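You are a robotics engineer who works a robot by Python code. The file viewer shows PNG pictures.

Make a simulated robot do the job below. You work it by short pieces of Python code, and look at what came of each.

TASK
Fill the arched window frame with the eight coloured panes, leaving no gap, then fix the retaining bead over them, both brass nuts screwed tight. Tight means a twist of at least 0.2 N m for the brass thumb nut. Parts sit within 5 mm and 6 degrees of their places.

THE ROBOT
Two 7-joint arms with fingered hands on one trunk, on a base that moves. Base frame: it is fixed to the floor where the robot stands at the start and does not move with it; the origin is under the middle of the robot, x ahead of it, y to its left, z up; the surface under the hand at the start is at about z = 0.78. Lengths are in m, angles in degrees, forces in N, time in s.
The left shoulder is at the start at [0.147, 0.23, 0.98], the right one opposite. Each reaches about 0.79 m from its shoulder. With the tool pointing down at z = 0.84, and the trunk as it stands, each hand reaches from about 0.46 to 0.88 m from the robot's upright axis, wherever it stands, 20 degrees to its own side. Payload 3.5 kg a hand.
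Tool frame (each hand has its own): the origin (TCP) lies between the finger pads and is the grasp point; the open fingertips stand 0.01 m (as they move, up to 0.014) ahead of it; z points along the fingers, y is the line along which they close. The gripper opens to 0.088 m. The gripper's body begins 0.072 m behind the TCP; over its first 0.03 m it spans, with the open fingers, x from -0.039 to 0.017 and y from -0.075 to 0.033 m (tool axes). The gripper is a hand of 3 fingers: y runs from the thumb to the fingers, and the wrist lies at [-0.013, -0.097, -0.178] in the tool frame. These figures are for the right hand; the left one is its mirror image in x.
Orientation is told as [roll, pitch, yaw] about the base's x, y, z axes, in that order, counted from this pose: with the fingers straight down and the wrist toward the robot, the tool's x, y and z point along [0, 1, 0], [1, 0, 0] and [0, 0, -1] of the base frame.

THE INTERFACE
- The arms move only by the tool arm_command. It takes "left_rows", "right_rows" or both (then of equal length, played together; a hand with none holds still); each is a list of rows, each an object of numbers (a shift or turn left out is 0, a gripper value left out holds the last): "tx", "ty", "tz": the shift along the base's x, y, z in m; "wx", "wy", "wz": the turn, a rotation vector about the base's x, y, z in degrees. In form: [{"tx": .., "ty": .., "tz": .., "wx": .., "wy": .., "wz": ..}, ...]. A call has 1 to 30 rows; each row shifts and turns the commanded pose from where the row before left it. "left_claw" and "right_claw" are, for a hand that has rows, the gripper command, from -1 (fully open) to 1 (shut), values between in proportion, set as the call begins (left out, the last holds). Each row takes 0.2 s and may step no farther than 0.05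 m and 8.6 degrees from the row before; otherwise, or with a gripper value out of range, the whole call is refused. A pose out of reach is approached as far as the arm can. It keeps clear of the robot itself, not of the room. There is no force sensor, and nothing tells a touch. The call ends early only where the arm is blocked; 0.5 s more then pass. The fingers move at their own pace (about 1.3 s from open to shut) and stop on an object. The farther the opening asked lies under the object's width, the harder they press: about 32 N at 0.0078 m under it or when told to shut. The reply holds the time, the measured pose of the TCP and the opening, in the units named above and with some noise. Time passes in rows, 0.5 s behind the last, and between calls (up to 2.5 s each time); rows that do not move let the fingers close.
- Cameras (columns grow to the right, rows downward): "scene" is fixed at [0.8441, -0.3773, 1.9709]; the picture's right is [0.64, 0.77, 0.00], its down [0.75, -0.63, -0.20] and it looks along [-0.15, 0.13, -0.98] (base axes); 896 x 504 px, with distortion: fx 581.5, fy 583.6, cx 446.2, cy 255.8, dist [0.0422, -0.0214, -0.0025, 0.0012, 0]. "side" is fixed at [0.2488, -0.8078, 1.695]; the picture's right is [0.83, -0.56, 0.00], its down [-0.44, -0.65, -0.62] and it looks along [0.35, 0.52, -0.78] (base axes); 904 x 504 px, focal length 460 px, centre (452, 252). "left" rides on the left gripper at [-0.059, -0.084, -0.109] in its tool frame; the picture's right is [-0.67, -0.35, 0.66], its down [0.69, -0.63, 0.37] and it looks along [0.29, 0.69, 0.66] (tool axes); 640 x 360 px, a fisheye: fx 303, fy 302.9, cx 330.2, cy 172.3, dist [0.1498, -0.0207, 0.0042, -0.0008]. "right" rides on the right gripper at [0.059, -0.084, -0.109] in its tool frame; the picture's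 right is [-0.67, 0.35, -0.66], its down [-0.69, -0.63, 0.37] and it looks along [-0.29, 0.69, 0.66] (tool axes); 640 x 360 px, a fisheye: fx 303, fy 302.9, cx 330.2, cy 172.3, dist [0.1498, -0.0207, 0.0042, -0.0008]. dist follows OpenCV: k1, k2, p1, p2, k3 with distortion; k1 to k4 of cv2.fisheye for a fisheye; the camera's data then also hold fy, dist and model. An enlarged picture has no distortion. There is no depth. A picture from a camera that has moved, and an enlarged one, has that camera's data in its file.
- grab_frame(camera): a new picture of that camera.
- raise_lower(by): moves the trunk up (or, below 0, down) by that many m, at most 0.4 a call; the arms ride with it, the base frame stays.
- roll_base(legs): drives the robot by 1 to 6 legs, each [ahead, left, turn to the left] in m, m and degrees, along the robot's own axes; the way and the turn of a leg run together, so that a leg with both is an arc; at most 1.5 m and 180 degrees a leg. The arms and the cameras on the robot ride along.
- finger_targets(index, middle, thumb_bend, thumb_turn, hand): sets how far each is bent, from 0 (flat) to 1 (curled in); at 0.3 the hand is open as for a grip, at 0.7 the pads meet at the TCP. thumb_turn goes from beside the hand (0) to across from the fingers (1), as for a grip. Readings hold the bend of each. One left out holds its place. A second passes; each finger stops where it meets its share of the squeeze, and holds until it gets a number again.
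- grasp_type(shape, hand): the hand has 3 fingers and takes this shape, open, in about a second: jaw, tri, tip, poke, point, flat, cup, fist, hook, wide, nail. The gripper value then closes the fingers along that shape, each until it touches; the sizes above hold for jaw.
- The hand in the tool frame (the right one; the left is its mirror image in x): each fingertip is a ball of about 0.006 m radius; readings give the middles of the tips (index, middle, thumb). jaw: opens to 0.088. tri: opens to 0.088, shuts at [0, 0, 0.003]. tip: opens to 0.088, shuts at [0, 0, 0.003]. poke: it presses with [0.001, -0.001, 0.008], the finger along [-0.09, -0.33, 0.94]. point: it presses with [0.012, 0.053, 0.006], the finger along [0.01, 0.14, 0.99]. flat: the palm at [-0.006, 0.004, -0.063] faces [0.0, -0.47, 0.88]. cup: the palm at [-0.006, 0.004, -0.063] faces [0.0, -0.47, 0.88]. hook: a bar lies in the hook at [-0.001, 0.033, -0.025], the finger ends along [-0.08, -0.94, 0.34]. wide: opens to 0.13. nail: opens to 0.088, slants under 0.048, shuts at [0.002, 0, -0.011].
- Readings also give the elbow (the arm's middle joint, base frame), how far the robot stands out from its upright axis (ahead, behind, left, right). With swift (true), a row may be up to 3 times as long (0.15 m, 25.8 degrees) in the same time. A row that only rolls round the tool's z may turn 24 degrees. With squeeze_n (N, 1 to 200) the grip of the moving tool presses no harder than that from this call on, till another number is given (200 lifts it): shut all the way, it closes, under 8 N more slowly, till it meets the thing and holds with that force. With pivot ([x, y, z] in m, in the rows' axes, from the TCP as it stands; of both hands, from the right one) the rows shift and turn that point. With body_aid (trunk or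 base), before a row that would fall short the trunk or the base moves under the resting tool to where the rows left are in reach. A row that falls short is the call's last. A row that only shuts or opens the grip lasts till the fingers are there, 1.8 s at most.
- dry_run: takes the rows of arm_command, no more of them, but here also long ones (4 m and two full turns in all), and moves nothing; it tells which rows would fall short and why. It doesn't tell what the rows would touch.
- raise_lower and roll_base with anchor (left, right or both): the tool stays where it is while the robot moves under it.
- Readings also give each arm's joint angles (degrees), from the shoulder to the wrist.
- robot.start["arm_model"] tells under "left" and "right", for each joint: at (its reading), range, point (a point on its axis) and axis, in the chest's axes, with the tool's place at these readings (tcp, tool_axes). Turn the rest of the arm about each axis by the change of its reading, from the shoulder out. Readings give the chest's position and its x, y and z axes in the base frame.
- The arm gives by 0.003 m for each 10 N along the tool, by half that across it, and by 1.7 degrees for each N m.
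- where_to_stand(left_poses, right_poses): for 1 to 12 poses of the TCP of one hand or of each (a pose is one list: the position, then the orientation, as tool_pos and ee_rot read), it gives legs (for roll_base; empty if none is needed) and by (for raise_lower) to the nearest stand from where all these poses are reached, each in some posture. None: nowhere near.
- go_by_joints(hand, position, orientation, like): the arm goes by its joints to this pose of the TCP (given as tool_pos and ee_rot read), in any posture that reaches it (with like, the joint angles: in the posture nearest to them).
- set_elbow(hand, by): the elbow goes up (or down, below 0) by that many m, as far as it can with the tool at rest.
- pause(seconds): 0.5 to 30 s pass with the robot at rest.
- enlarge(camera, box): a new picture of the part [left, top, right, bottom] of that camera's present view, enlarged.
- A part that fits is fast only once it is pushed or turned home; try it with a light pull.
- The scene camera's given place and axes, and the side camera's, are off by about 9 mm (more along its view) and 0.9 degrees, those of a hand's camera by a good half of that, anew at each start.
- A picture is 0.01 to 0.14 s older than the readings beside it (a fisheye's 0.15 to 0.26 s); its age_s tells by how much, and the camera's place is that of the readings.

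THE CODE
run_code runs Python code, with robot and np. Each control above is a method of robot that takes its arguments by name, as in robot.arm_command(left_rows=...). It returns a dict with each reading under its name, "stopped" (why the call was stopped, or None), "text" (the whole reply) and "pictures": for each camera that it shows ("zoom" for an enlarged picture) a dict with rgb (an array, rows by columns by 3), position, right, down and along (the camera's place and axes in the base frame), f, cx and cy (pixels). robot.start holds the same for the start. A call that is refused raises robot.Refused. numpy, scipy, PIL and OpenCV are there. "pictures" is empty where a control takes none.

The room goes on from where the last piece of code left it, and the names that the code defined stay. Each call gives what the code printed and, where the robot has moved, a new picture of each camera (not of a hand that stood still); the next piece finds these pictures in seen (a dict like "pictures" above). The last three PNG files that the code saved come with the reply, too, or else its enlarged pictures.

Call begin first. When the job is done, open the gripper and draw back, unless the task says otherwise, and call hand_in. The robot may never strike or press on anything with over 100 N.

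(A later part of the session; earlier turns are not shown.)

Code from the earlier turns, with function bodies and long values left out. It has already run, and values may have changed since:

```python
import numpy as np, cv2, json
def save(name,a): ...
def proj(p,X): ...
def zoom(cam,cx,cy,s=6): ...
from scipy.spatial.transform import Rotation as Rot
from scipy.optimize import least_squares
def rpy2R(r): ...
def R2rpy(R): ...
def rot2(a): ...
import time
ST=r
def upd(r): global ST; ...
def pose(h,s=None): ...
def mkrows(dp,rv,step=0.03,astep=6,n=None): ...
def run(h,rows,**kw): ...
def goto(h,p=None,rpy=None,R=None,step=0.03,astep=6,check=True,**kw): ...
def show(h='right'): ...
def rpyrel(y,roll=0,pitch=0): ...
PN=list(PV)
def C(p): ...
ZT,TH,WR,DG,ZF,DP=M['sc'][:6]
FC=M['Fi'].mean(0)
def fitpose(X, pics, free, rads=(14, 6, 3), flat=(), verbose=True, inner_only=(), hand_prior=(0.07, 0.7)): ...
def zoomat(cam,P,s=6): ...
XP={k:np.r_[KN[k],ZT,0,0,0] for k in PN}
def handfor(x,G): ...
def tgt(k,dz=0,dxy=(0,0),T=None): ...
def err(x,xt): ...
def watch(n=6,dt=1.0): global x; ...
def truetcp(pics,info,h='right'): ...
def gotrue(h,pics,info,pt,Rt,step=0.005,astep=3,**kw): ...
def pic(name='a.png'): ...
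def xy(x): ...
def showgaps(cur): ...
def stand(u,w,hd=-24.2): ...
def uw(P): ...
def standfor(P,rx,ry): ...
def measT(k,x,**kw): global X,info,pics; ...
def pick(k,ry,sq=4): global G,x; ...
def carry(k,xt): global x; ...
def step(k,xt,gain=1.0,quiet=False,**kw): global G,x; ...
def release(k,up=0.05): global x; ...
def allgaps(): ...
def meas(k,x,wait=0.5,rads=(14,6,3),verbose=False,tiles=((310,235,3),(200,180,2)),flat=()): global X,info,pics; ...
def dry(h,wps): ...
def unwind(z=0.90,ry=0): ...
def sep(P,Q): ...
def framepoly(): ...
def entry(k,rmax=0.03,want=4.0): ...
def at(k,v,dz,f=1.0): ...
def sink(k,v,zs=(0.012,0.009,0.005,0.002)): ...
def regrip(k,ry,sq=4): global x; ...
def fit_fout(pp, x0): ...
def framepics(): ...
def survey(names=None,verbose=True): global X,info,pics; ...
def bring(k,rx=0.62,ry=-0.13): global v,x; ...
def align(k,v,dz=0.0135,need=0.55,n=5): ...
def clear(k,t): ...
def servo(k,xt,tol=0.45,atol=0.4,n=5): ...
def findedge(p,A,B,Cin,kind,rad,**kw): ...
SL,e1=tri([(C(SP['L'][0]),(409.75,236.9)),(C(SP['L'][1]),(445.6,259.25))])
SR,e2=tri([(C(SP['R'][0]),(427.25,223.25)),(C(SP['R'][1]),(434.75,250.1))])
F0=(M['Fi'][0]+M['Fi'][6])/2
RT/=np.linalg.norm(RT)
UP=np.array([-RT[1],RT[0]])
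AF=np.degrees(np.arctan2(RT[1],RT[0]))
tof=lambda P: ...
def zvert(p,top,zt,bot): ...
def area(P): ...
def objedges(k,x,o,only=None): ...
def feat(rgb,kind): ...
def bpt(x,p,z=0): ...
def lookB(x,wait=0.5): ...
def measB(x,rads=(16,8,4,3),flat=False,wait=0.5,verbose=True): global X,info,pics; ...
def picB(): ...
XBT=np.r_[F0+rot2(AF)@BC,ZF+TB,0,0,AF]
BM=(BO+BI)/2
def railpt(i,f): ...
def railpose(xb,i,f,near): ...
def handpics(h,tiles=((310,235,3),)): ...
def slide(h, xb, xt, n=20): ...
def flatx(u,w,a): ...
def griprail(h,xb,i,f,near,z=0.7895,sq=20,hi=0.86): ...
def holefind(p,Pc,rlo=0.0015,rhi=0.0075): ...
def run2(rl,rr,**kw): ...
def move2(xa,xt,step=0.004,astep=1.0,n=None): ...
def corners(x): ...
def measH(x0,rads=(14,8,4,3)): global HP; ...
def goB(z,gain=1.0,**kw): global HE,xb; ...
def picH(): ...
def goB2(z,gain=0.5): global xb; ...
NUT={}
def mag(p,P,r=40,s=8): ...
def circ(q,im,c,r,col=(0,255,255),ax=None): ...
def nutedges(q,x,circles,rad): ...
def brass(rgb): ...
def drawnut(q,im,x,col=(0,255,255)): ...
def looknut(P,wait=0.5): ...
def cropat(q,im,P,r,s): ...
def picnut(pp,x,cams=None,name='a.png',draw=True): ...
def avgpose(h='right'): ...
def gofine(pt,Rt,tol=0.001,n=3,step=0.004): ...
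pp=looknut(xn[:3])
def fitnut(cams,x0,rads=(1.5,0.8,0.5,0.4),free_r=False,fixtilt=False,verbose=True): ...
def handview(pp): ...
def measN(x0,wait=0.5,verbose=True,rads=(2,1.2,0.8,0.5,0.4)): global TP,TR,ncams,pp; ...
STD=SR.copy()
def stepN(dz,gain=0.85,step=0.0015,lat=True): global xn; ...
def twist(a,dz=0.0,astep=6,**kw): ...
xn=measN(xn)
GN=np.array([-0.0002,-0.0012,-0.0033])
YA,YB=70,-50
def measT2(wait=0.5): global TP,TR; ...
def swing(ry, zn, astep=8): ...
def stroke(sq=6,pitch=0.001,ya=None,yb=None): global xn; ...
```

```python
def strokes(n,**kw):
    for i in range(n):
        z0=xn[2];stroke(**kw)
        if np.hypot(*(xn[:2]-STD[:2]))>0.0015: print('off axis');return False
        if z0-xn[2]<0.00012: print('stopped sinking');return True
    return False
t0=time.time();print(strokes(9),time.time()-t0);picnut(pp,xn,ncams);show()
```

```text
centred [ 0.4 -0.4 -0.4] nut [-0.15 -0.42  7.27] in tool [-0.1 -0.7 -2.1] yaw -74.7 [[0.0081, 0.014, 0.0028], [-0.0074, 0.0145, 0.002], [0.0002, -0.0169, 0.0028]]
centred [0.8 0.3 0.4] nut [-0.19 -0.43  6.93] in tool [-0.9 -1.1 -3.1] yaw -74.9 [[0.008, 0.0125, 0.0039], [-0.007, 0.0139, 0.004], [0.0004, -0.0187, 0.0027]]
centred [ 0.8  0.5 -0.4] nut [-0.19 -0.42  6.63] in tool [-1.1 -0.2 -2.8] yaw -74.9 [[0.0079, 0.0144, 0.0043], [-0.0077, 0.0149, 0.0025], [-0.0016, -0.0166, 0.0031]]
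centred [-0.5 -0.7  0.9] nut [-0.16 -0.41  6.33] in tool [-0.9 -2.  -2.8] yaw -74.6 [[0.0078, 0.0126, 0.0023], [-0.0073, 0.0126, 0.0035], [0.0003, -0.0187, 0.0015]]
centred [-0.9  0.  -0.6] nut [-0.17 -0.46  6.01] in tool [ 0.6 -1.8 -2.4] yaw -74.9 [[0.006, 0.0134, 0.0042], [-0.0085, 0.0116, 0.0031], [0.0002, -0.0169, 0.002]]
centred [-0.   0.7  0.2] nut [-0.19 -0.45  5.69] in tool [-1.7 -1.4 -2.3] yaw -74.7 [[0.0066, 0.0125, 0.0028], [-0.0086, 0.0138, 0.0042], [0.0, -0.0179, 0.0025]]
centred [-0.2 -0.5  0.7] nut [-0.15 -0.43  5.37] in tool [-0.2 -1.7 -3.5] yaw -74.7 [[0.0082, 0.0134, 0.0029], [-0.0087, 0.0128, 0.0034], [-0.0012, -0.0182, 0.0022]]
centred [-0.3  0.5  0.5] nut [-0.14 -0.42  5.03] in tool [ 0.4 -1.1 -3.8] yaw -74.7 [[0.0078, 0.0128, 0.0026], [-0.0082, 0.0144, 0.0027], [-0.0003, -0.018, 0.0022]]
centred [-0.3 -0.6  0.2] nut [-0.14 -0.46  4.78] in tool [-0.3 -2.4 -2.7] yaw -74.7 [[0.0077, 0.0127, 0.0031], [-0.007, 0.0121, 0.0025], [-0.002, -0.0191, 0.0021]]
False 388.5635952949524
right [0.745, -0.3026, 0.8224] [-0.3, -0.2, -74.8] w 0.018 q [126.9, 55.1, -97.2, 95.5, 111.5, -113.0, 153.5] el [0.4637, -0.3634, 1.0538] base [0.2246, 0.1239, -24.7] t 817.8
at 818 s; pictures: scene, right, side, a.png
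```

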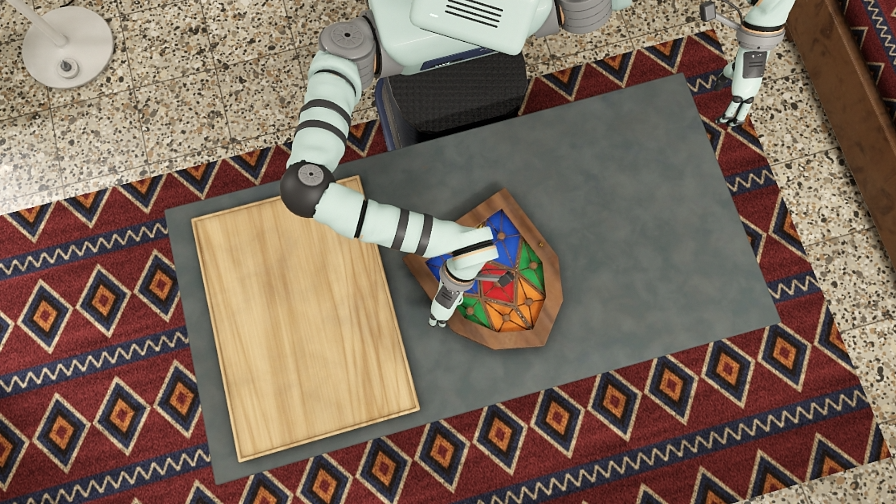

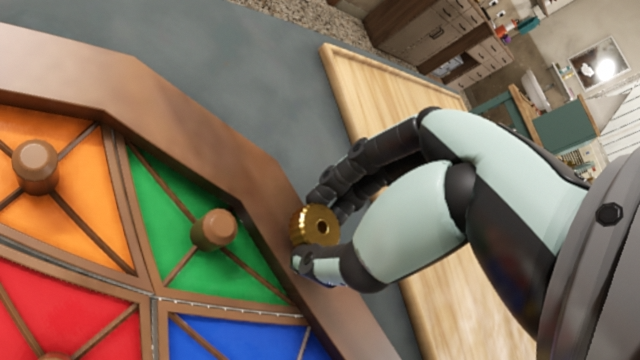

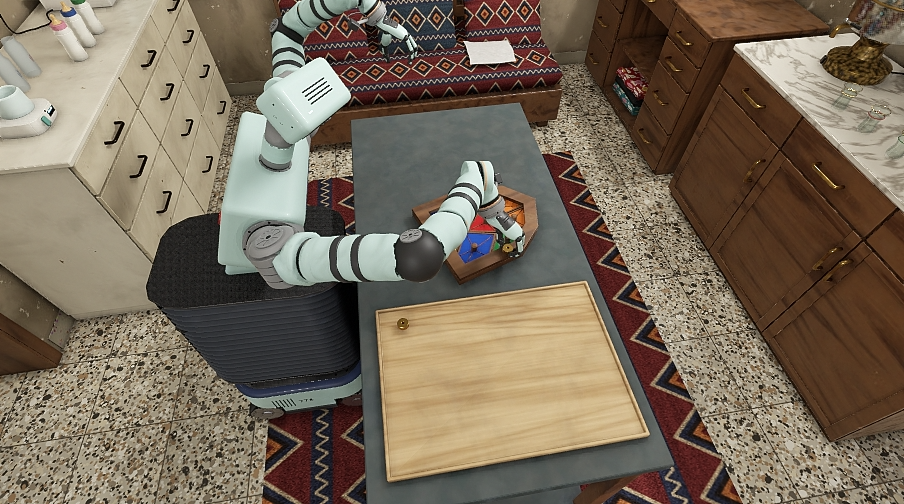

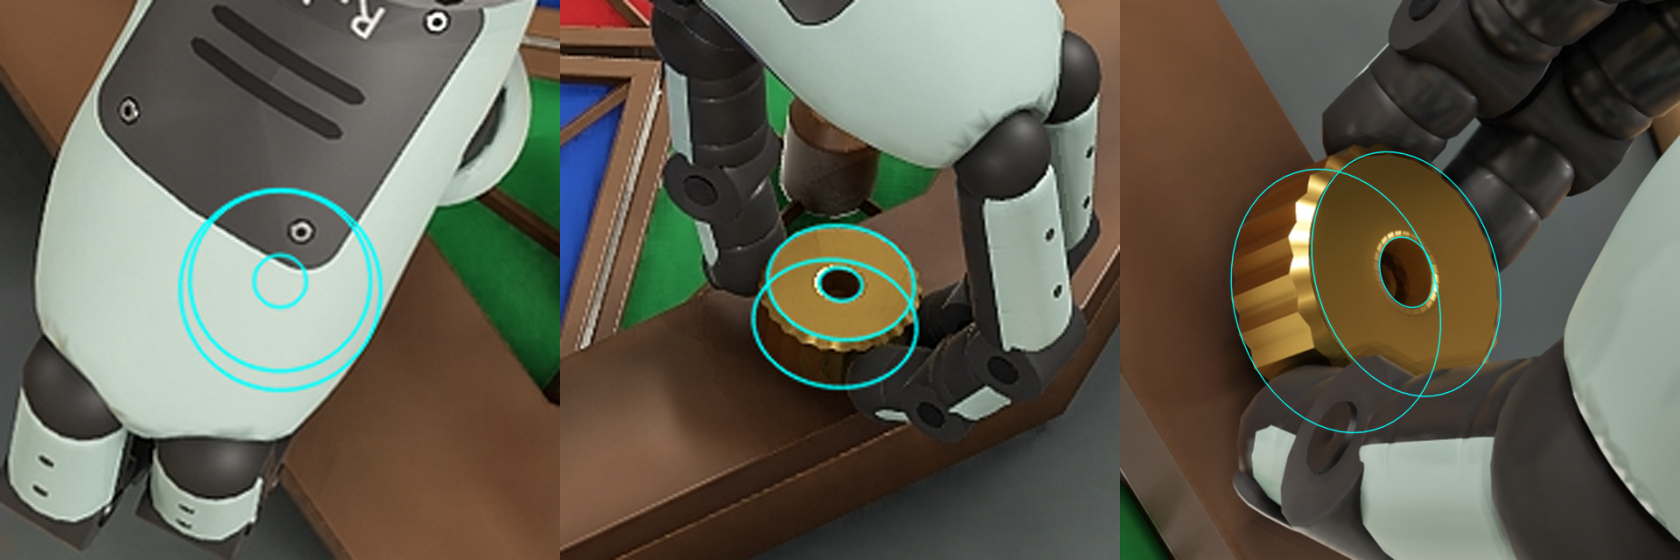

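```python
print(strokes(9));picnut(pp,xn,ncams);show()
```

```text
centred [0.1 0.1 0.2] nut [-0.17 -0.4   4.53] in tool [-1.2 -1.4 -2.4] yaw -74.9 [[0.0066, 0.0133, 0.002], [-0.0078, 0.0136, 0.0042], [-0.0009, -0.0179, 0.0027]]
centred [-0.8  0.6  0.1] nut [-0.26 -0.46  4.32] in tool [ 0.5 -0.9 -3.2] yaw -74.7 [[0.0071, 0.0135, 0.0024], [-0.0082, 0.0123, 0.0035], [-0.0013, -0.017, 0.0022]]
centred [-0.5  0.   0.4] nut [-1.02 -1.25  3.77] in tool [-7.6 -0.4 -2. ] yaw -74.0 [[0.0067, 0.0083, 0.003], [-0.0067, 0.0146, 0.0044], [0.002, -0.0161, 0.0025]]
off axis
False
right [0.7456, -0.3005, 0.8208] [-0.3, -0.1, -74.9] w 0.0164 q [126.5, 54.3, -98.0, 94.9, 111.1, -111.8, 153.4] el [0.466, -0.3602, 1.0579] base [0.2246, 0.1239, -24.7] t 858.3
at 858 s; pictures: scene, side, a.png
```

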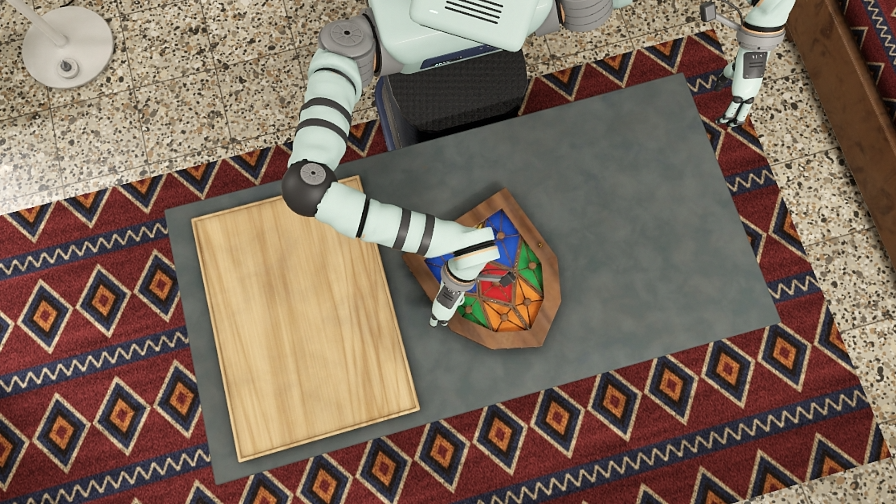

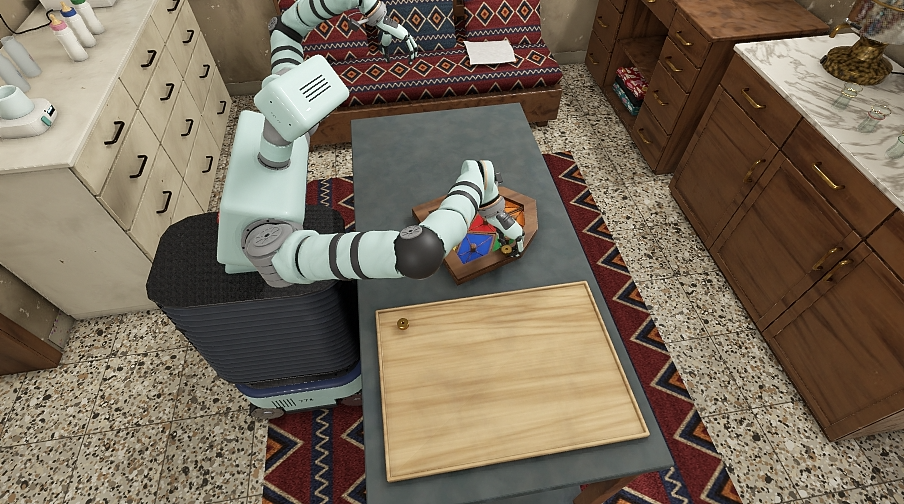

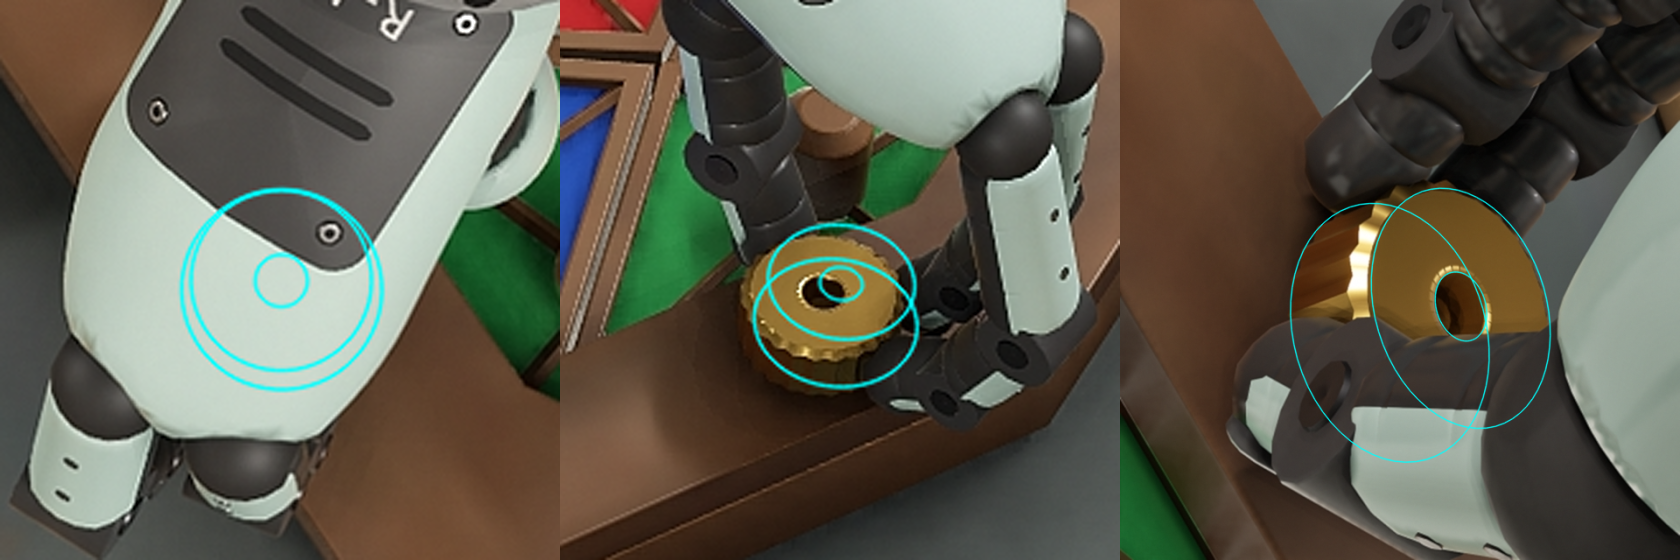

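```python
import inspect
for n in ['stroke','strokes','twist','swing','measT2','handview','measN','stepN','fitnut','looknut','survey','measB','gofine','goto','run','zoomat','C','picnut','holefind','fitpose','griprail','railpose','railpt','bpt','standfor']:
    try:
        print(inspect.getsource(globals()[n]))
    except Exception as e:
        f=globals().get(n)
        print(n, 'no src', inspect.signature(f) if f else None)
show('right'); show('left')
```

```text
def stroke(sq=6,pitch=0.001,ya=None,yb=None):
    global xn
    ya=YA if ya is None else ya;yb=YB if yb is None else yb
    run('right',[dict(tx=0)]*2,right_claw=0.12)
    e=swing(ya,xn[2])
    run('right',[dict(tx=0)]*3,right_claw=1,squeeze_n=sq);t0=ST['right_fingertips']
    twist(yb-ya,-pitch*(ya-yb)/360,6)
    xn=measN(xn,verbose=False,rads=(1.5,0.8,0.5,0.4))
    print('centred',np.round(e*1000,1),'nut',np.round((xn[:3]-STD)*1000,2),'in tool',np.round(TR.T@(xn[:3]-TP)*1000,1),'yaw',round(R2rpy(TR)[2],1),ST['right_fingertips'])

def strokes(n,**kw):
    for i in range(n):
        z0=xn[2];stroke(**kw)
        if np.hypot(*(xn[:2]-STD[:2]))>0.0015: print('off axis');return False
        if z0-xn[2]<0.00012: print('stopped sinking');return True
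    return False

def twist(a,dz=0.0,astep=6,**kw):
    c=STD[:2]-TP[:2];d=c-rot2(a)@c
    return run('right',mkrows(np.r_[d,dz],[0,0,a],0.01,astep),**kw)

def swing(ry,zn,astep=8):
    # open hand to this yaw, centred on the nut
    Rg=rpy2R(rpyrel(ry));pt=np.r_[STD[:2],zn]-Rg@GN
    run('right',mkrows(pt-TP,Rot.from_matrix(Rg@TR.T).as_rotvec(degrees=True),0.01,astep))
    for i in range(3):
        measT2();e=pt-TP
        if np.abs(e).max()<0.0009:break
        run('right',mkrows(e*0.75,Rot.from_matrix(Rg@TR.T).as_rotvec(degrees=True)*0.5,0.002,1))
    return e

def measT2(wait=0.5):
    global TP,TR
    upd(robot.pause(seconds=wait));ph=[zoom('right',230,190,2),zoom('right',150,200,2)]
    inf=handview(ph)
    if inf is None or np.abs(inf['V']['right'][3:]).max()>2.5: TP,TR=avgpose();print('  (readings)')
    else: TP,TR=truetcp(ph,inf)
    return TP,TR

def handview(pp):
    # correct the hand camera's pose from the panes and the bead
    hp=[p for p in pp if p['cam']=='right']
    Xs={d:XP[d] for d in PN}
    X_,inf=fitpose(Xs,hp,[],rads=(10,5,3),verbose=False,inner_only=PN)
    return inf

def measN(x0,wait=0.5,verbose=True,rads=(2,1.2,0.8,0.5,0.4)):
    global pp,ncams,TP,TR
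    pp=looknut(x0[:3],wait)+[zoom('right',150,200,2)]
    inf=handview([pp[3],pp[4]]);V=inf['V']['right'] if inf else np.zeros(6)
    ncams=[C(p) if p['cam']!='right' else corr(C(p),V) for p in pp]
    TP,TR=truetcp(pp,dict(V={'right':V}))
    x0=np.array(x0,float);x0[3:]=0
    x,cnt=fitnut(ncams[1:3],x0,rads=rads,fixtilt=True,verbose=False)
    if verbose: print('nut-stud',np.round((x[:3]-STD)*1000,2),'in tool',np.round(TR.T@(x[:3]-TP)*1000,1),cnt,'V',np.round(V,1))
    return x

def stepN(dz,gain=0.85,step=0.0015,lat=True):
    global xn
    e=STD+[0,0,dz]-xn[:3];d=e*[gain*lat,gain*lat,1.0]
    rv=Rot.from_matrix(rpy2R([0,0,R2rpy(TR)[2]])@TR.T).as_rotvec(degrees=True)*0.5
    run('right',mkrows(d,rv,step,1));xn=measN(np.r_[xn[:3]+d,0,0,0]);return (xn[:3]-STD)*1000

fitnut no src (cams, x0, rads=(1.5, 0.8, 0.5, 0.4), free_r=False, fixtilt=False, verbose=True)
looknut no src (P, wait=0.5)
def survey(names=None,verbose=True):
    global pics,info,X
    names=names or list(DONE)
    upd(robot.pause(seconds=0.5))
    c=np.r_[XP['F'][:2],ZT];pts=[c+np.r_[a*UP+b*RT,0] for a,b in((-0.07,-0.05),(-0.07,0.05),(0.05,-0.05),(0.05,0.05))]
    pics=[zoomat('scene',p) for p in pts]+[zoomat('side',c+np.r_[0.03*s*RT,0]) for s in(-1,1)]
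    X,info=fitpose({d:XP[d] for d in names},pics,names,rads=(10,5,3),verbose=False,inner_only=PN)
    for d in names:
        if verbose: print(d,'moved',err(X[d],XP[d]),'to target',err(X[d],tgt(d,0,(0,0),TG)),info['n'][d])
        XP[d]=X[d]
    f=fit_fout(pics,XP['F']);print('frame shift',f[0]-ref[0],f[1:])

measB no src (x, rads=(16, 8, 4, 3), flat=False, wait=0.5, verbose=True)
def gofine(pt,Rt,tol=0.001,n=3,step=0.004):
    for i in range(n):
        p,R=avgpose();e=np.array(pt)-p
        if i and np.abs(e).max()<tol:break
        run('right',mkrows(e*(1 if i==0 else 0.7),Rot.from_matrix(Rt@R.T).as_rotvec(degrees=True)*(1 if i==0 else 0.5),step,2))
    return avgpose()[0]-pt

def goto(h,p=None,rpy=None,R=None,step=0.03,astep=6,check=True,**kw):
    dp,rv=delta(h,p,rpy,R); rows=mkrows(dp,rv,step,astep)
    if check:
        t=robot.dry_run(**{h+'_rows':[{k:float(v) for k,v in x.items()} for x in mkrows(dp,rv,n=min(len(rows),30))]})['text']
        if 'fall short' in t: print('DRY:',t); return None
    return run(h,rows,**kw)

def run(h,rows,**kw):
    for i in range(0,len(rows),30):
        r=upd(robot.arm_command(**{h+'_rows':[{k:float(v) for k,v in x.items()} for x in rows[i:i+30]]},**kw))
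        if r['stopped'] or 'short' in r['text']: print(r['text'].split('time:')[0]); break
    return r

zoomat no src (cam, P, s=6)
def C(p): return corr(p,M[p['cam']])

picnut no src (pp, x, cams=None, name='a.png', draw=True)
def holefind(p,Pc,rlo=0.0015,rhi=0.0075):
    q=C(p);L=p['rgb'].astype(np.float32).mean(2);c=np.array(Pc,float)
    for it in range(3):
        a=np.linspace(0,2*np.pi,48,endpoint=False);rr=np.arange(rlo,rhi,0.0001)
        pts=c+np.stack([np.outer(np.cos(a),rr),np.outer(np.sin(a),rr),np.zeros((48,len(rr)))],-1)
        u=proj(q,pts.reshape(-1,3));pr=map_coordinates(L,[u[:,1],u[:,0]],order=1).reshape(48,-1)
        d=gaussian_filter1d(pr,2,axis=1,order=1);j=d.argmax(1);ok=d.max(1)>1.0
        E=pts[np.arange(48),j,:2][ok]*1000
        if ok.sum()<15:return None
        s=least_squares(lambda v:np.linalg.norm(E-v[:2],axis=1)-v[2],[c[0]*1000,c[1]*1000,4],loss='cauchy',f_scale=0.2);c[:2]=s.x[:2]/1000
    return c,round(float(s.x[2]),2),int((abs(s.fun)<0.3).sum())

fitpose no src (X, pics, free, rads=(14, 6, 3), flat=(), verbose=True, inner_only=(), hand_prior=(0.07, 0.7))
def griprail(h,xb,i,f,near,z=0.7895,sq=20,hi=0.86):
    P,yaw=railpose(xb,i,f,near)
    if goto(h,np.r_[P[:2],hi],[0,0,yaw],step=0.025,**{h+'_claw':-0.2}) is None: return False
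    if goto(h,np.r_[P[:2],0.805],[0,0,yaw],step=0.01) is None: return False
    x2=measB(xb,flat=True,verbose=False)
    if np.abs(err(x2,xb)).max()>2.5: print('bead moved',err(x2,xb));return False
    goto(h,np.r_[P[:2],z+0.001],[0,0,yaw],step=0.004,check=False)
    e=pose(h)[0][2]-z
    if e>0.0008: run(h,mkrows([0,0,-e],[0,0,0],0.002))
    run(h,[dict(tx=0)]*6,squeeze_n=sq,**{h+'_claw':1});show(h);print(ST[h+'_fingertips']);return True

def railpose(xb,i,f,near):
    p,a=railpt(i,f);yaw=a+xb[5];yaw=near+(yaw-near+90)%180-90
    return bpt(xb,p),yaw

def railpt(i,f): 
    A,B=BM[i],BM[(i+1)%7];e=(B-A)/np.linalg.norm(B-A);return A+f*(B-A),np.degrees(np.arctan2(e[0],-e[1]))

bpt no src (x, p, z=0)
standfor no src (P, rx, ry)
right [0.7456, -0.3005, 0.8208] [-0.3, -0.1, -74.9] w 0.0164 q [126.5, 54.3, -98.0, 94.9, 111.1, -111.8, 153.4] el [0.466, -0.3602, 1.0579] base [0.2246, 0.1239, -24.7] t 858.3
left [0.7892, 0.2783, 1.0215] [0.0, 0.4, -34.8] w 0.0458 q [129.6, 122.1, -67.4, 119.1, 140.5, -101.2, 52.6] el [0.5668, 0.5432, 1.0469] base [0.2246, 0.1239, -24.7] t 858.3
at 858 s; pictures: none, as the robot has not moved
```

```python
run('right',[dict(tx=0)]*3,right_claw=0.12)
run('right',[dict(tx=0)]*2,right_claw=0.0)
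p,R=pose('right')
run('right',mkrows([0,0,0.07],[0,0,0],0.01))
show('right')
print(XP,XBT,SL,SR,STD,xn,F0,RT,UP,AF,FC,ZT,BM)
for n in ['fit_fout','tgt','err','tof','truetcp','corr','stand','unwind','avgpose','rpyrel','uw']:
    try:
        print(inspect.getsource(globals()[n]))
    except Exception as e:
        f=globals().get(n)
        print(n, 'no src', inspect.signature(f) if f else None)
```

```text
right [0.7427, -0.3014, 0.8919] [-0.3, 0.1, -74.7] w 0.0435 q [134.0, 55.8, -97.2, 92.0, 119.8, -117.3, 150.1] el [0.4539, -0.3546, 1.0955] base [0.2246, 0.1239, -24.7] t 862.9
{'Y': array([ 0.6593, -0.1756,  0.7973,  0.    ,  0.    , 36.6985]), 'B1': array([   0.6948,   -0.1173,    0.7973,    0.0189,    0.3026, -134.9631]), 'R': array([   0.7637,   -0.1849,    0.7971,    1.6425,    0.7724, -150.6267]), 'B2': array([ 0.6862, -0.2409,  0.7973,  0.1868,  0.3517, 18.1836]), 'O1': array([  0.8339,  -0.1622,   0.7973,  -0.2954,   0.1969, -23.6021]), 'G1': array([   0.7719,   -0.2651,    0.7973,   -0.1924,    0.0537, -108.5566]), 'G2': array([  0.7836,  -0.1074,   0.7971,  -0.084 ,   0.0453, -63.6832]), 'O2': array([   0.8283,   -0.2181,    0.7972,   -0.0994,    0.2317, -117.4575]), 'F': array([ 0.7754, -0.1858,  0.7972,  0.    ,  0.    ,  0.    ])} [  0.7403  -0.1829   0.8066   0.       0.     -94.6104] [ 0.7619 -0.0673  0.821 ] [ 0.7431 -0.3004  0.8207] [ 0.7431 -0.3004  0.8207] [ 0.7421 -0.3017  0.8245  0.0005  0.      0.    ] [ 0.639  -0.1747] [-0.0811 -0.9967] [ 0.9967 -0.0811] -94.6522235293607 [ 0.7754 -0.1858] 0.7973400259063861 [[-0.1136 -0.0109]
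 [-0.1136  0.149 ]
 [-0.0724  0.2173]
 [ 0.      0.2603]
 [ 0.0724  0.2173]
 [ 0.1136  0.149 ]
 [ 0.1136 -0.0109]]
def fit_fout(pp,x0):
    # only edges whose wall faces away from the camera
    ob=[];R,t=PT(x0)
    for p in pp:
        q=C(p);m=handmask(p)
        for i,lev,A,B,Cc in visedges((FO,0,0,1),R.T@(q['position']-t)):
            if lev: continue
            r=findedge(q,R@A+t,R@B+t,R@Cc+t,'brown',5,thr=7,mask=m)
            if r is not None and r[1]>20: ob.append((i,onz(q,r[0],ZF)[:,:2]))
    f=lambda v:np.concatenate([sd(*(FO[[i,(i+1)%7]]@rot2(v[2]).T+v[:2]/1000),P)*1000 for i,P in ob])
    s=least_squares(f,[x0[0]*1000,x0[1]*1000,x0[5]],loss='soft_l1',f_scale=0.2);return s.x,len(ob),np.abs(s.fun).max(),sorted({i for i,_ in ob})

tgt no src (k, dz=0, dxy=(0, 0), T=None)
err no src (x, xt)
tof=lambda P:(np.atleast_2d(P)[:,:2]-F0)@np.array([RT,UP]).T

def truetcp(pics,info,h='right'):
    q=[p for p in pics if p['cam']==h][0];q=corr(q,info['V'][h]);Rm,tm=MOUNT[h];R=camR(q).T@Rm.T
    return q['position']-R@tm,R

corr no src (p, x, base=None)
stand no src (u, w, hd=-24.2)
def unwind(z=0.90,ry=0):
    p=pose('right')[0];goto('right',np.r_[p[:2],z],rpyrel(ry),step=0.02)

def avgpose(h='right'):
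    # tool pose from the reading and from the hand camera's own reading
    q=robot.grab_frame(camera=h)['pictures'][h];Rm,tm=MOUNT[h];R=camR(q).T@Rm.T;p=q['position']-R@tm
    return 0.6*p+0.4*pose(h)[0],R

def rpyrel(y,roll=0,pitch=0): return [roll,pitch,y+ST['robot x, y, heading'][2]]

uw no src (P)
at 863 s; pictures: scene, right, side
```

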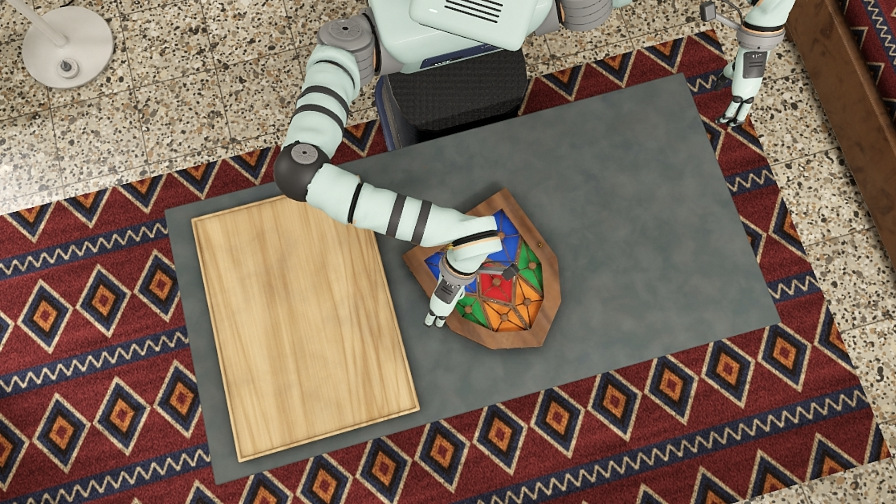

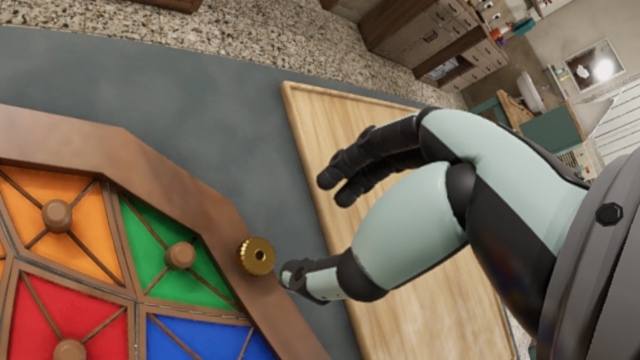

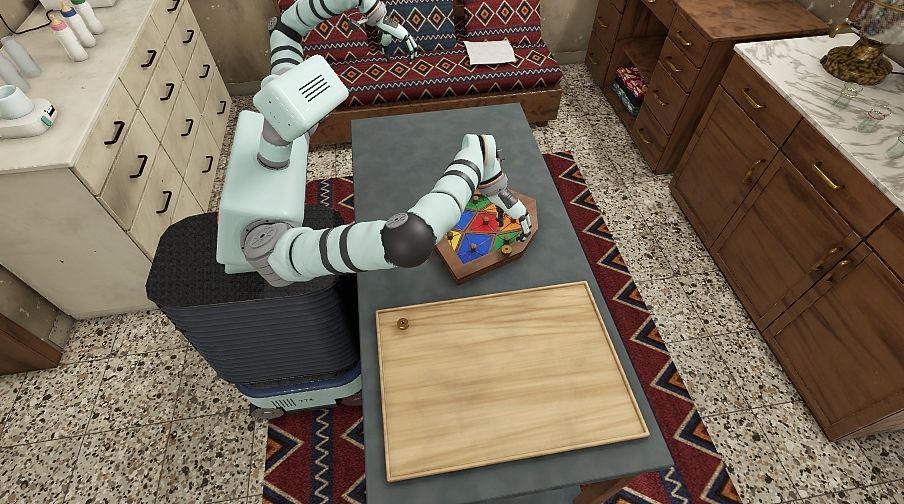

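```python
unwind(0.92,10)
P=np.array(NUT['n1'][:3]) if len(NUT['n1'])>=3 else None
print(NUT)
r=standfor(P,0.58,-0.2)
show('right');show('left')
```

```text
{'n1': array([ 0.4337, -0.328 ,  0.8026]), 'n2': array([ 0.5694, -0.438 ,  0.8026])}
right [0.5039, -0.3313, 0.9204] [0.4, 0.2, -14.9] w 0.0435 q [116.0, 69.6, -71.4, 96.7, 104.3, -86.2, 72.5] el [0.1639, -0.4478, 1.0398] base [-0.011, 0.0892, -24.8] t 869.0
left [0.5494, 0.246, 1.0207] [0.1, 0.2, -34.9] w 0.0458 q [128.6, 119.4, -68.8, 116.9, 138.6, -99.9, 51.8] el [0.3431, 0.5055, 1.0536] base [-0.011, 0.0892, -24.8] t 869.0
at 869 s; pictures: scene, right, left, side
```

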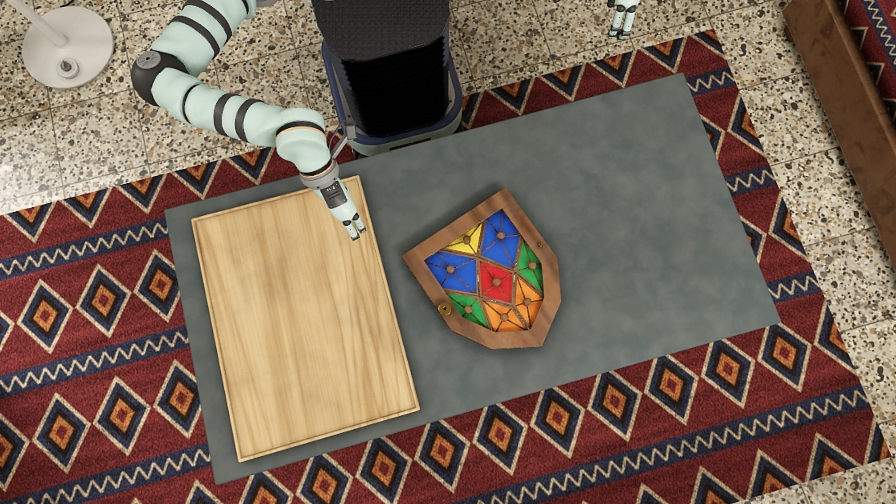

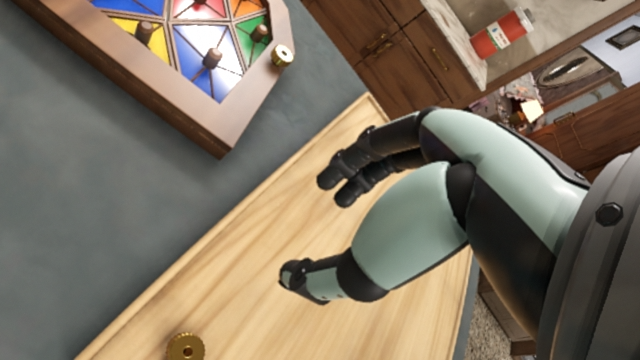

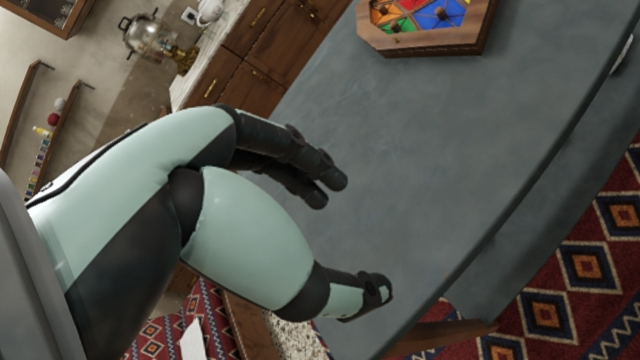

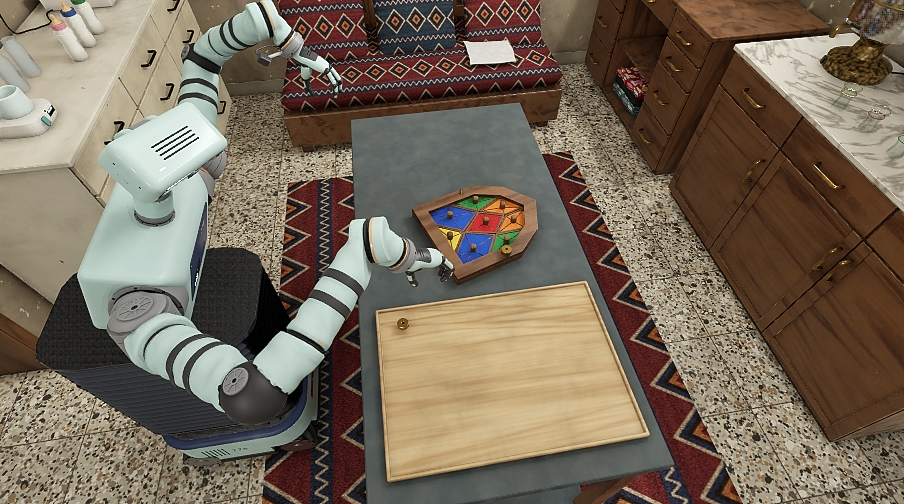

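```python
import copy
XP0=copy.deepcopy(XP);XBT0=XBT.copy();SL0=SL.copy();SR0=SR.copy()
upd(robot.pause(seconds=0.5))
c=np.r_[XP['F'][:2],ZT];pts=[c+np.r_[a*UP+b*RT,0] for a,b in((-0.07,-0.05),(-0.07,0.05),(0.05,-0.05),(0.05,0.05))]
pics=[zoomat('scene',p) for p in pts]+[zoomat('side',c+np.r_[0.03*s*RT,0]) for s in(-1,1)]
X,info=fitpose({d:XP[d] for d in PN},pics,list(PN),rads=(20,14,8,5,3),verbose=False,inner_only=PN)
for d in PN: print(d,err(X[d],XP[d]),info['n'][d])
xb=measB(XBT,rads=(20,16,8,4,3))
print(err(xb,XBT))
```

```text
Y [-0.8   0.89  2.12 -4.02  7.47  0.86] {'scene': (3, 7), 'side': (4, 4)}
B1 [-1.09 -0.35 -0.1  -0.31 -0.31 -1.24] {'scene': (8, 10), 'side': (8, 8)}
R [-2.64 -1.68  0.19 -0.87  0.14 -1.06] {'scene': (14, 14), 'side': (8, 8)}
B2 [-2.32 -0.45  6.08 -5.26  4.2  -0.3 ] {'scene': (11, 12), 'side': (4, 8)}
O1 [-2.21 -2.96 -0.04 -0.12  0.05 -1.1 ] {'scene': (13, 13), 'side': (8, 8)}
G1 [ -2.48  -0.58   8.95 -16.88   8.3    2.53] {'scene': (5, 10), 'side': (4, 6)}
G2 [-1.12 -2.19  0.17 -0.74  0.3  -1.03] {'scene': (11, 11), 'side': (8, 8)}
O2 [-2.99 -2.77  0.12  0.06 -0.25 -1.22] {'scene': (9, 9), 'side': (6, 8)}
fit BD [ 737.48 -184.18  807.45] [  0.27   0.06 -95.52] sig [0.03 0.03 0.08 0.04 0.04 0.02] {'scene': (38, 48), 'side': (23, 26)}
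[-2.84 -1.3   0.85  0.27  0.06 -0.91]
at 870 s; pictures: scene, side, 2172_zoom.png, 2173_zoom.png, 2174_zoom.png
```

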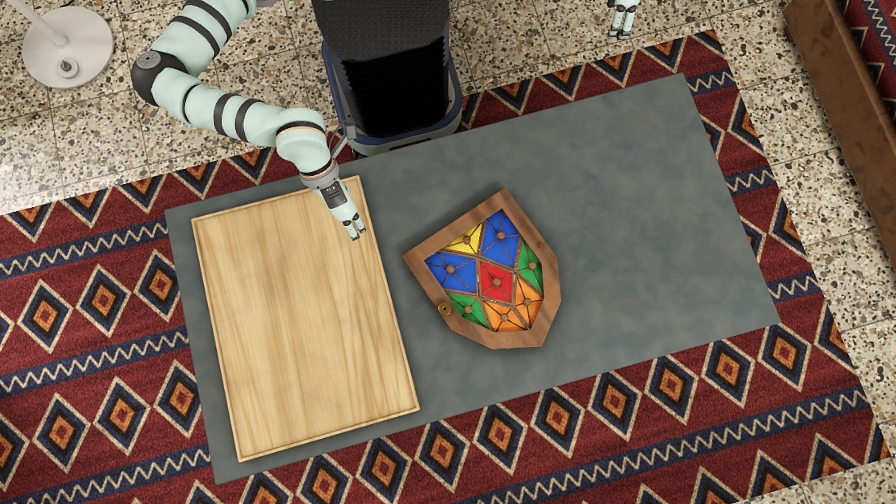

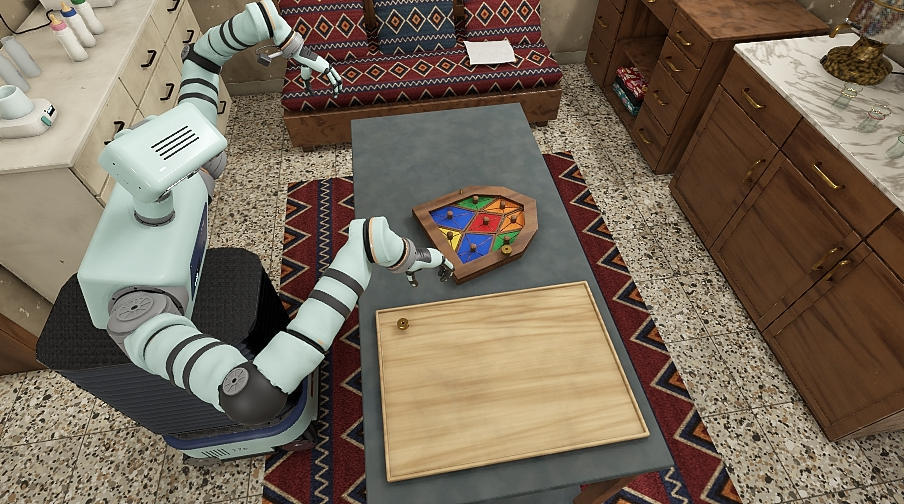

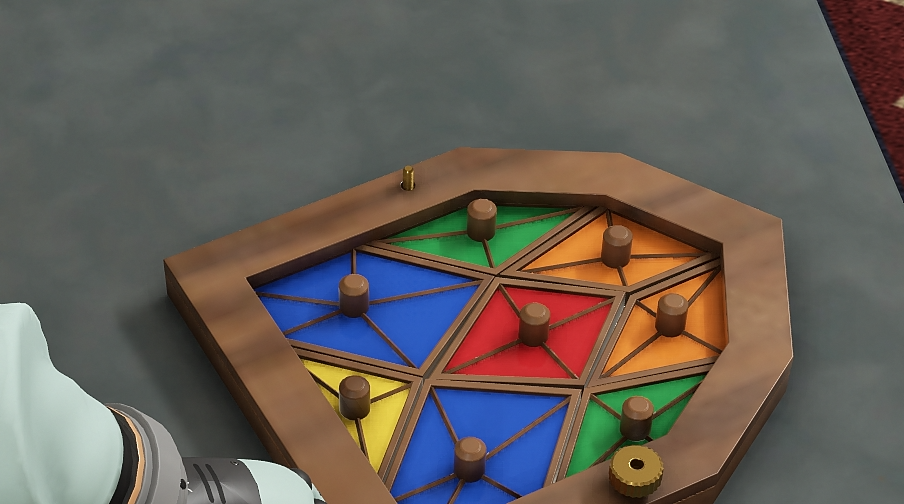

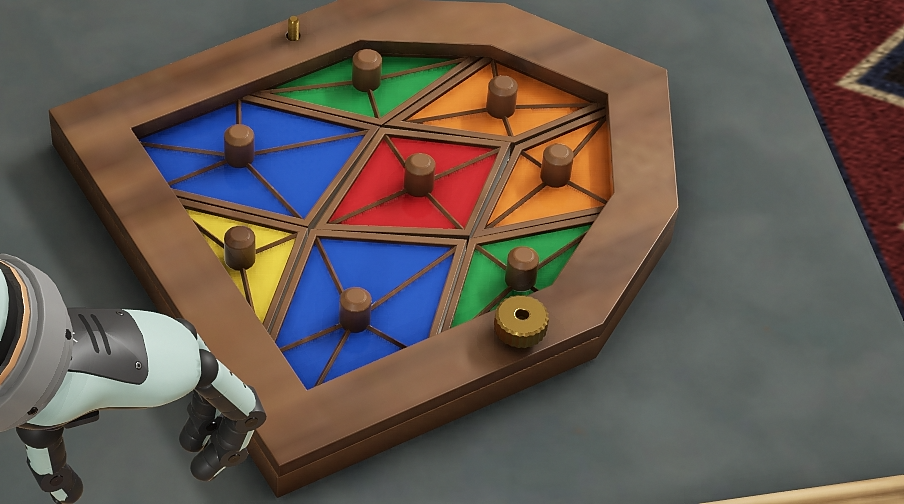

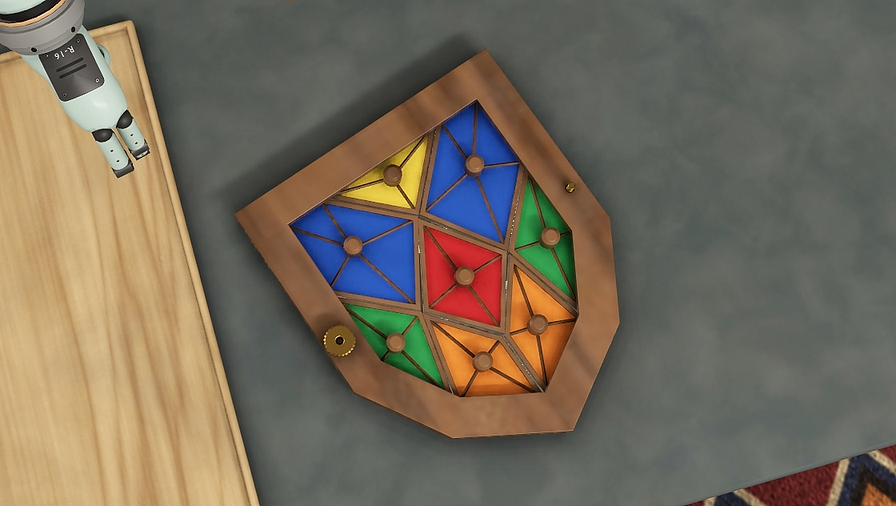

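```python
def setG(G):
    # G=(dx,dy,deg) about FC, applied to the poses stored before the frame moved
    global XP,XBT,SL,SR,GG
    GG=np.array(G,float)
    def ap(x):
        x=np.array(x,float);x[:2]=FC+rot2(G[2])@(x[:2]-FC)+G[:2]
        if len(x)==6:x[5]+=G[2]
        return x
    XP={d:ap(XP0[d]) for d in XP0};XBT=ap(XBT0);SL=ap(SL0);SR=ap(SR0)
def rigid(X,names):
    f=lambda v:np.concatenate([np.r_[(FC+rot2(v[2])@(XP0[d][:2]-FC)-X[d][:2])*1000+v[:2],0.5*(XP0[d][5]+v[2]-X[d][5])] for d in names])
    s=least_squares(f,[0,0,0],loss='soft_l1',f_scale=0.2);return np.r_[s.x[:2]/1000,s.x[2]],np.round(s.fun.reshape(-1,3),2)
G,res=rigid(X,['B1','R','O1','G2','O2']);print(G,res);setG(G)
print(SL,SR,err(xb,XBT))
pz=[zoomat('scene',SL),zoomat('side',SL),zoomat('scene',SR),zoomat('side',SR)]
ims=[]
for p,S in zip(pz,(SL,SL,SR,SR)):
    q=C(p);u=proj(q,S[None])[0];im=p['rgb'].copy()
    x0,y0=int(round(u[0])),int(round(u[1]));cr=cv2.resize(im[y0-50:y0+50,x0-50:x0+50],None,fx=4,fy=4,interpolation=cv2.INTER_CUBIC)
    a=np.linspace(0,2*np.pi,24,endpoint=False)
    for v in proj(q,S+0.003*np.c_[np.cos(a),np.sin(a),0*a]):
        cv2.circle(cr,(int(round((v[0]-x0+50+0.5)*4-0.5)),int(round((v[1]-y0+50+0.5)*4-0.5))),1,(255,0,255),-1)
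    ims.append(cr)
save('a.png',np.hstack(ims))
xr,cnt=fitnut([C(p) for p in pz[2:]],np.r_[SR+[0,0,0.004],0,0,0],rads=(2,1.2,0.8,0.5,0.4),fixtilt=True,verbose=False);print((xr[:3]-SR)*1000,cnt)
```

```text
Traceback (most recent call last):
  File "code89", line 14, in <module>
    G,res=rigid(X,['B1','R','O1','G2','O2']);print(G,res);setG(G)
          ~~~~~^^^^^^^^^^^^^^^^^^^^^^^^^^^^^
  File "code89", line 13, in rigid
    s=least_squares(f,[0,0,0],loss='soft_l1',f_scale=0.2);return np.r_[s.x[:2]/1000,s.x[2]],np.round(s.fun.reshape(-1,3),2)
  File "code89", line 12, in <lambda>
    f=lambda v:np.concatenate([np.r_[(FC+rot2(v[2])@(XP0[d][:2]-FC)-X[d][:2])*1000+v[:2],0.5*(XP0[d][5]+v[2]-X[d][5])] for d in names])
                                                                    ~^^^
KeyError: 'B1'
at 870 s; pictures: none, as the robot has not moved
```

```python
def sur5(names=('B1','R','O1','G2','O2'),rads=(14,8,5,3)):
    c=np.r_[XP['F'][:2],ZT];pts=[c+np.r_[a*UP+b*RT,0] for a,b in((-0.07,-0.05),(-0.07,0.05),(0.05,-0.05),(0.05,0.05))]
    pcs=[zoomat('scene',p) for p in pts]+[zoomat('side',c+np.r_[0.03*s*RT,0]) for s in(-1,1)]
    X5,inf=fitpose({d:XP[d] for d in PN},pcs,list(names),rads=rads,verbose=False,inner_only=PN,flat=names)
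    return X5,inf
X5,inf=sur5()
G,res=rigid(X5,['B1','R','O1','G2','O2']);print(G,res);setG(G)
print(SL,SR,err(xb,XBT))
def showstuds(name='a.png'):
    global pz
    pz=[zoomat('scene',SL),zoomat('side',SL),zoomat('scene',SR),zoomat('side',SR)]
    ims=[]
    for p,S in zip(pz,(SL,SL,SR,SR)):
        q=C(p);u=proj(q,S[None])[0];im=p['rgb'].copy()
        x0,y0=int(round(u[0])),int(round(u[1]));cr=cv2.resize(im[y0-50:y0+50,x0-50:x0+50],None,fx=4,fy=4,interpolation=cv2.INTER_CUBIC)
        a=np.linspace(0,2*np.pi,24,endpoint=False)
        for v in proj(q,S+0.003*np.c_[np.cos(a),np.sin(a),0*a]):
            cv2.circle(cr,(int(round((v[0]-x0+50+0.5)*4-0.5)),int(round((v[1]-y0+50+0.5)*4-0.5))),1,(255,0,255),-1)
        ims.append(cr)
    save(name,np.hstack(ims))
showstuds()
xr,cnt=fitnut([C(p) for p in pz[2:]],np.r_[SR+[0,0,0.004],0,0,0],rads=(2,1.2,0.8,0.5,0.4),fixtilt=True,verbose=False);print((xr[:3]-SR)*1000,cnt)
```

```text
[-0.0025 -0.0019 -1.0582] [[-0.1  -0.02 -0.01]
 [ 0.14  0.01  0.03]
 [ 0.1   0.02  0.02]
 [-0.01  0.09 -0.03]
 [-0.14 -0.11  0.04]]
[ 0.7615 -0.069   0.821 ] [ 0.7384 -0.3017  0.8207] [-0.37 -0.07  0.85  0.27  0.06  0.15]
[-0.2549 -0.1212  4.3032] {('scene', 0): (72, 72), ('scene', 1): (28, 36), ('side', 0): (69, 72), ('side', 1): (44, 64)}
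at 870 s; pictures: a.png
```

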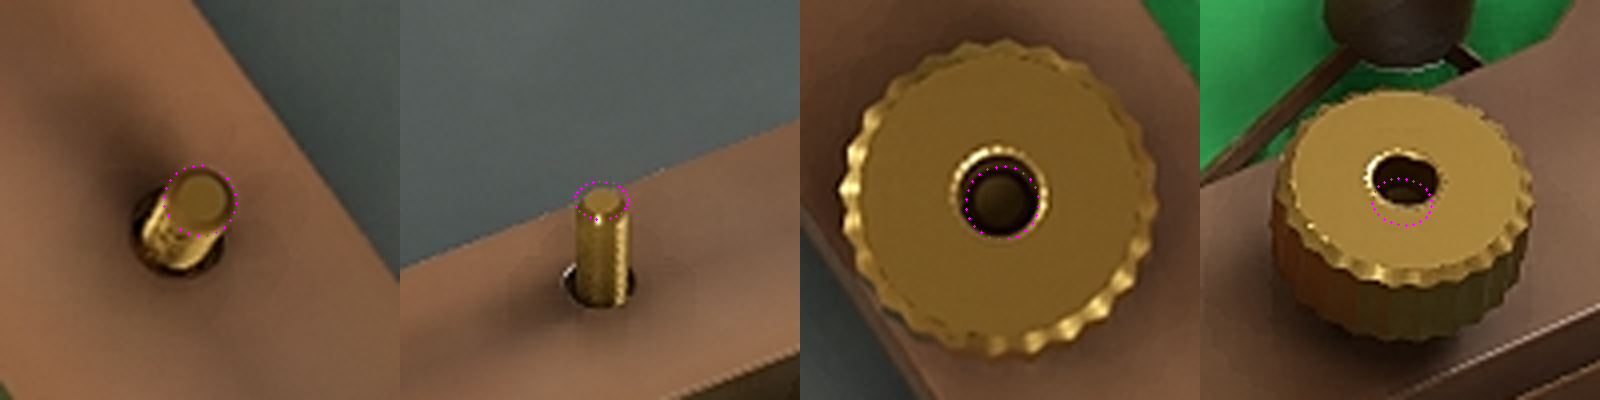

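```python
P=np.array(NUT['n1']);Rt=rpy2R(rpyrel(10))
pz=[zoomat('side',P)]
print(uw(P))
Pg=P-Rt@GN;print(Pg)
goto('right',np.r_[Pg[:2],0.86],R=Rt,step=0.02,right_claw=0.0)
show('right')
pp=looknut(P)
print([p['cam'] for p in pp])
xn,cnt=fitnut([C(p) for p in pp[1:3]],np.r_[P,0,0,0],rads=(2,1.2,0.8,0.5,0.4),fixtilt=True,verbose=False);print((xn[:3]-P)*1000,cnt)
picnut(pp,xn)
```

```text
[ 0.5303 -0.1204]
[ 0.435  -0.3281  0.7993]
right [0.4354, -0.3327, 0.8613] [-0.2, 0.0, -14.9] w 0.0435 q [108.2, 81.0, -72.2, 116.9, 95.8, -80.4, 80.3] el [0.1033, -0.4718, 1.025] base [-0.011, 0.0891, -24.8] t 872.1
['scene', 'side', 'right', 'right']
[-0.8728 -2.5129  5.1552] {('side', 0): (68, 72), ('side', 1): (36, 60)}
at 873 s; pictures: scene, right, side, a.png
```

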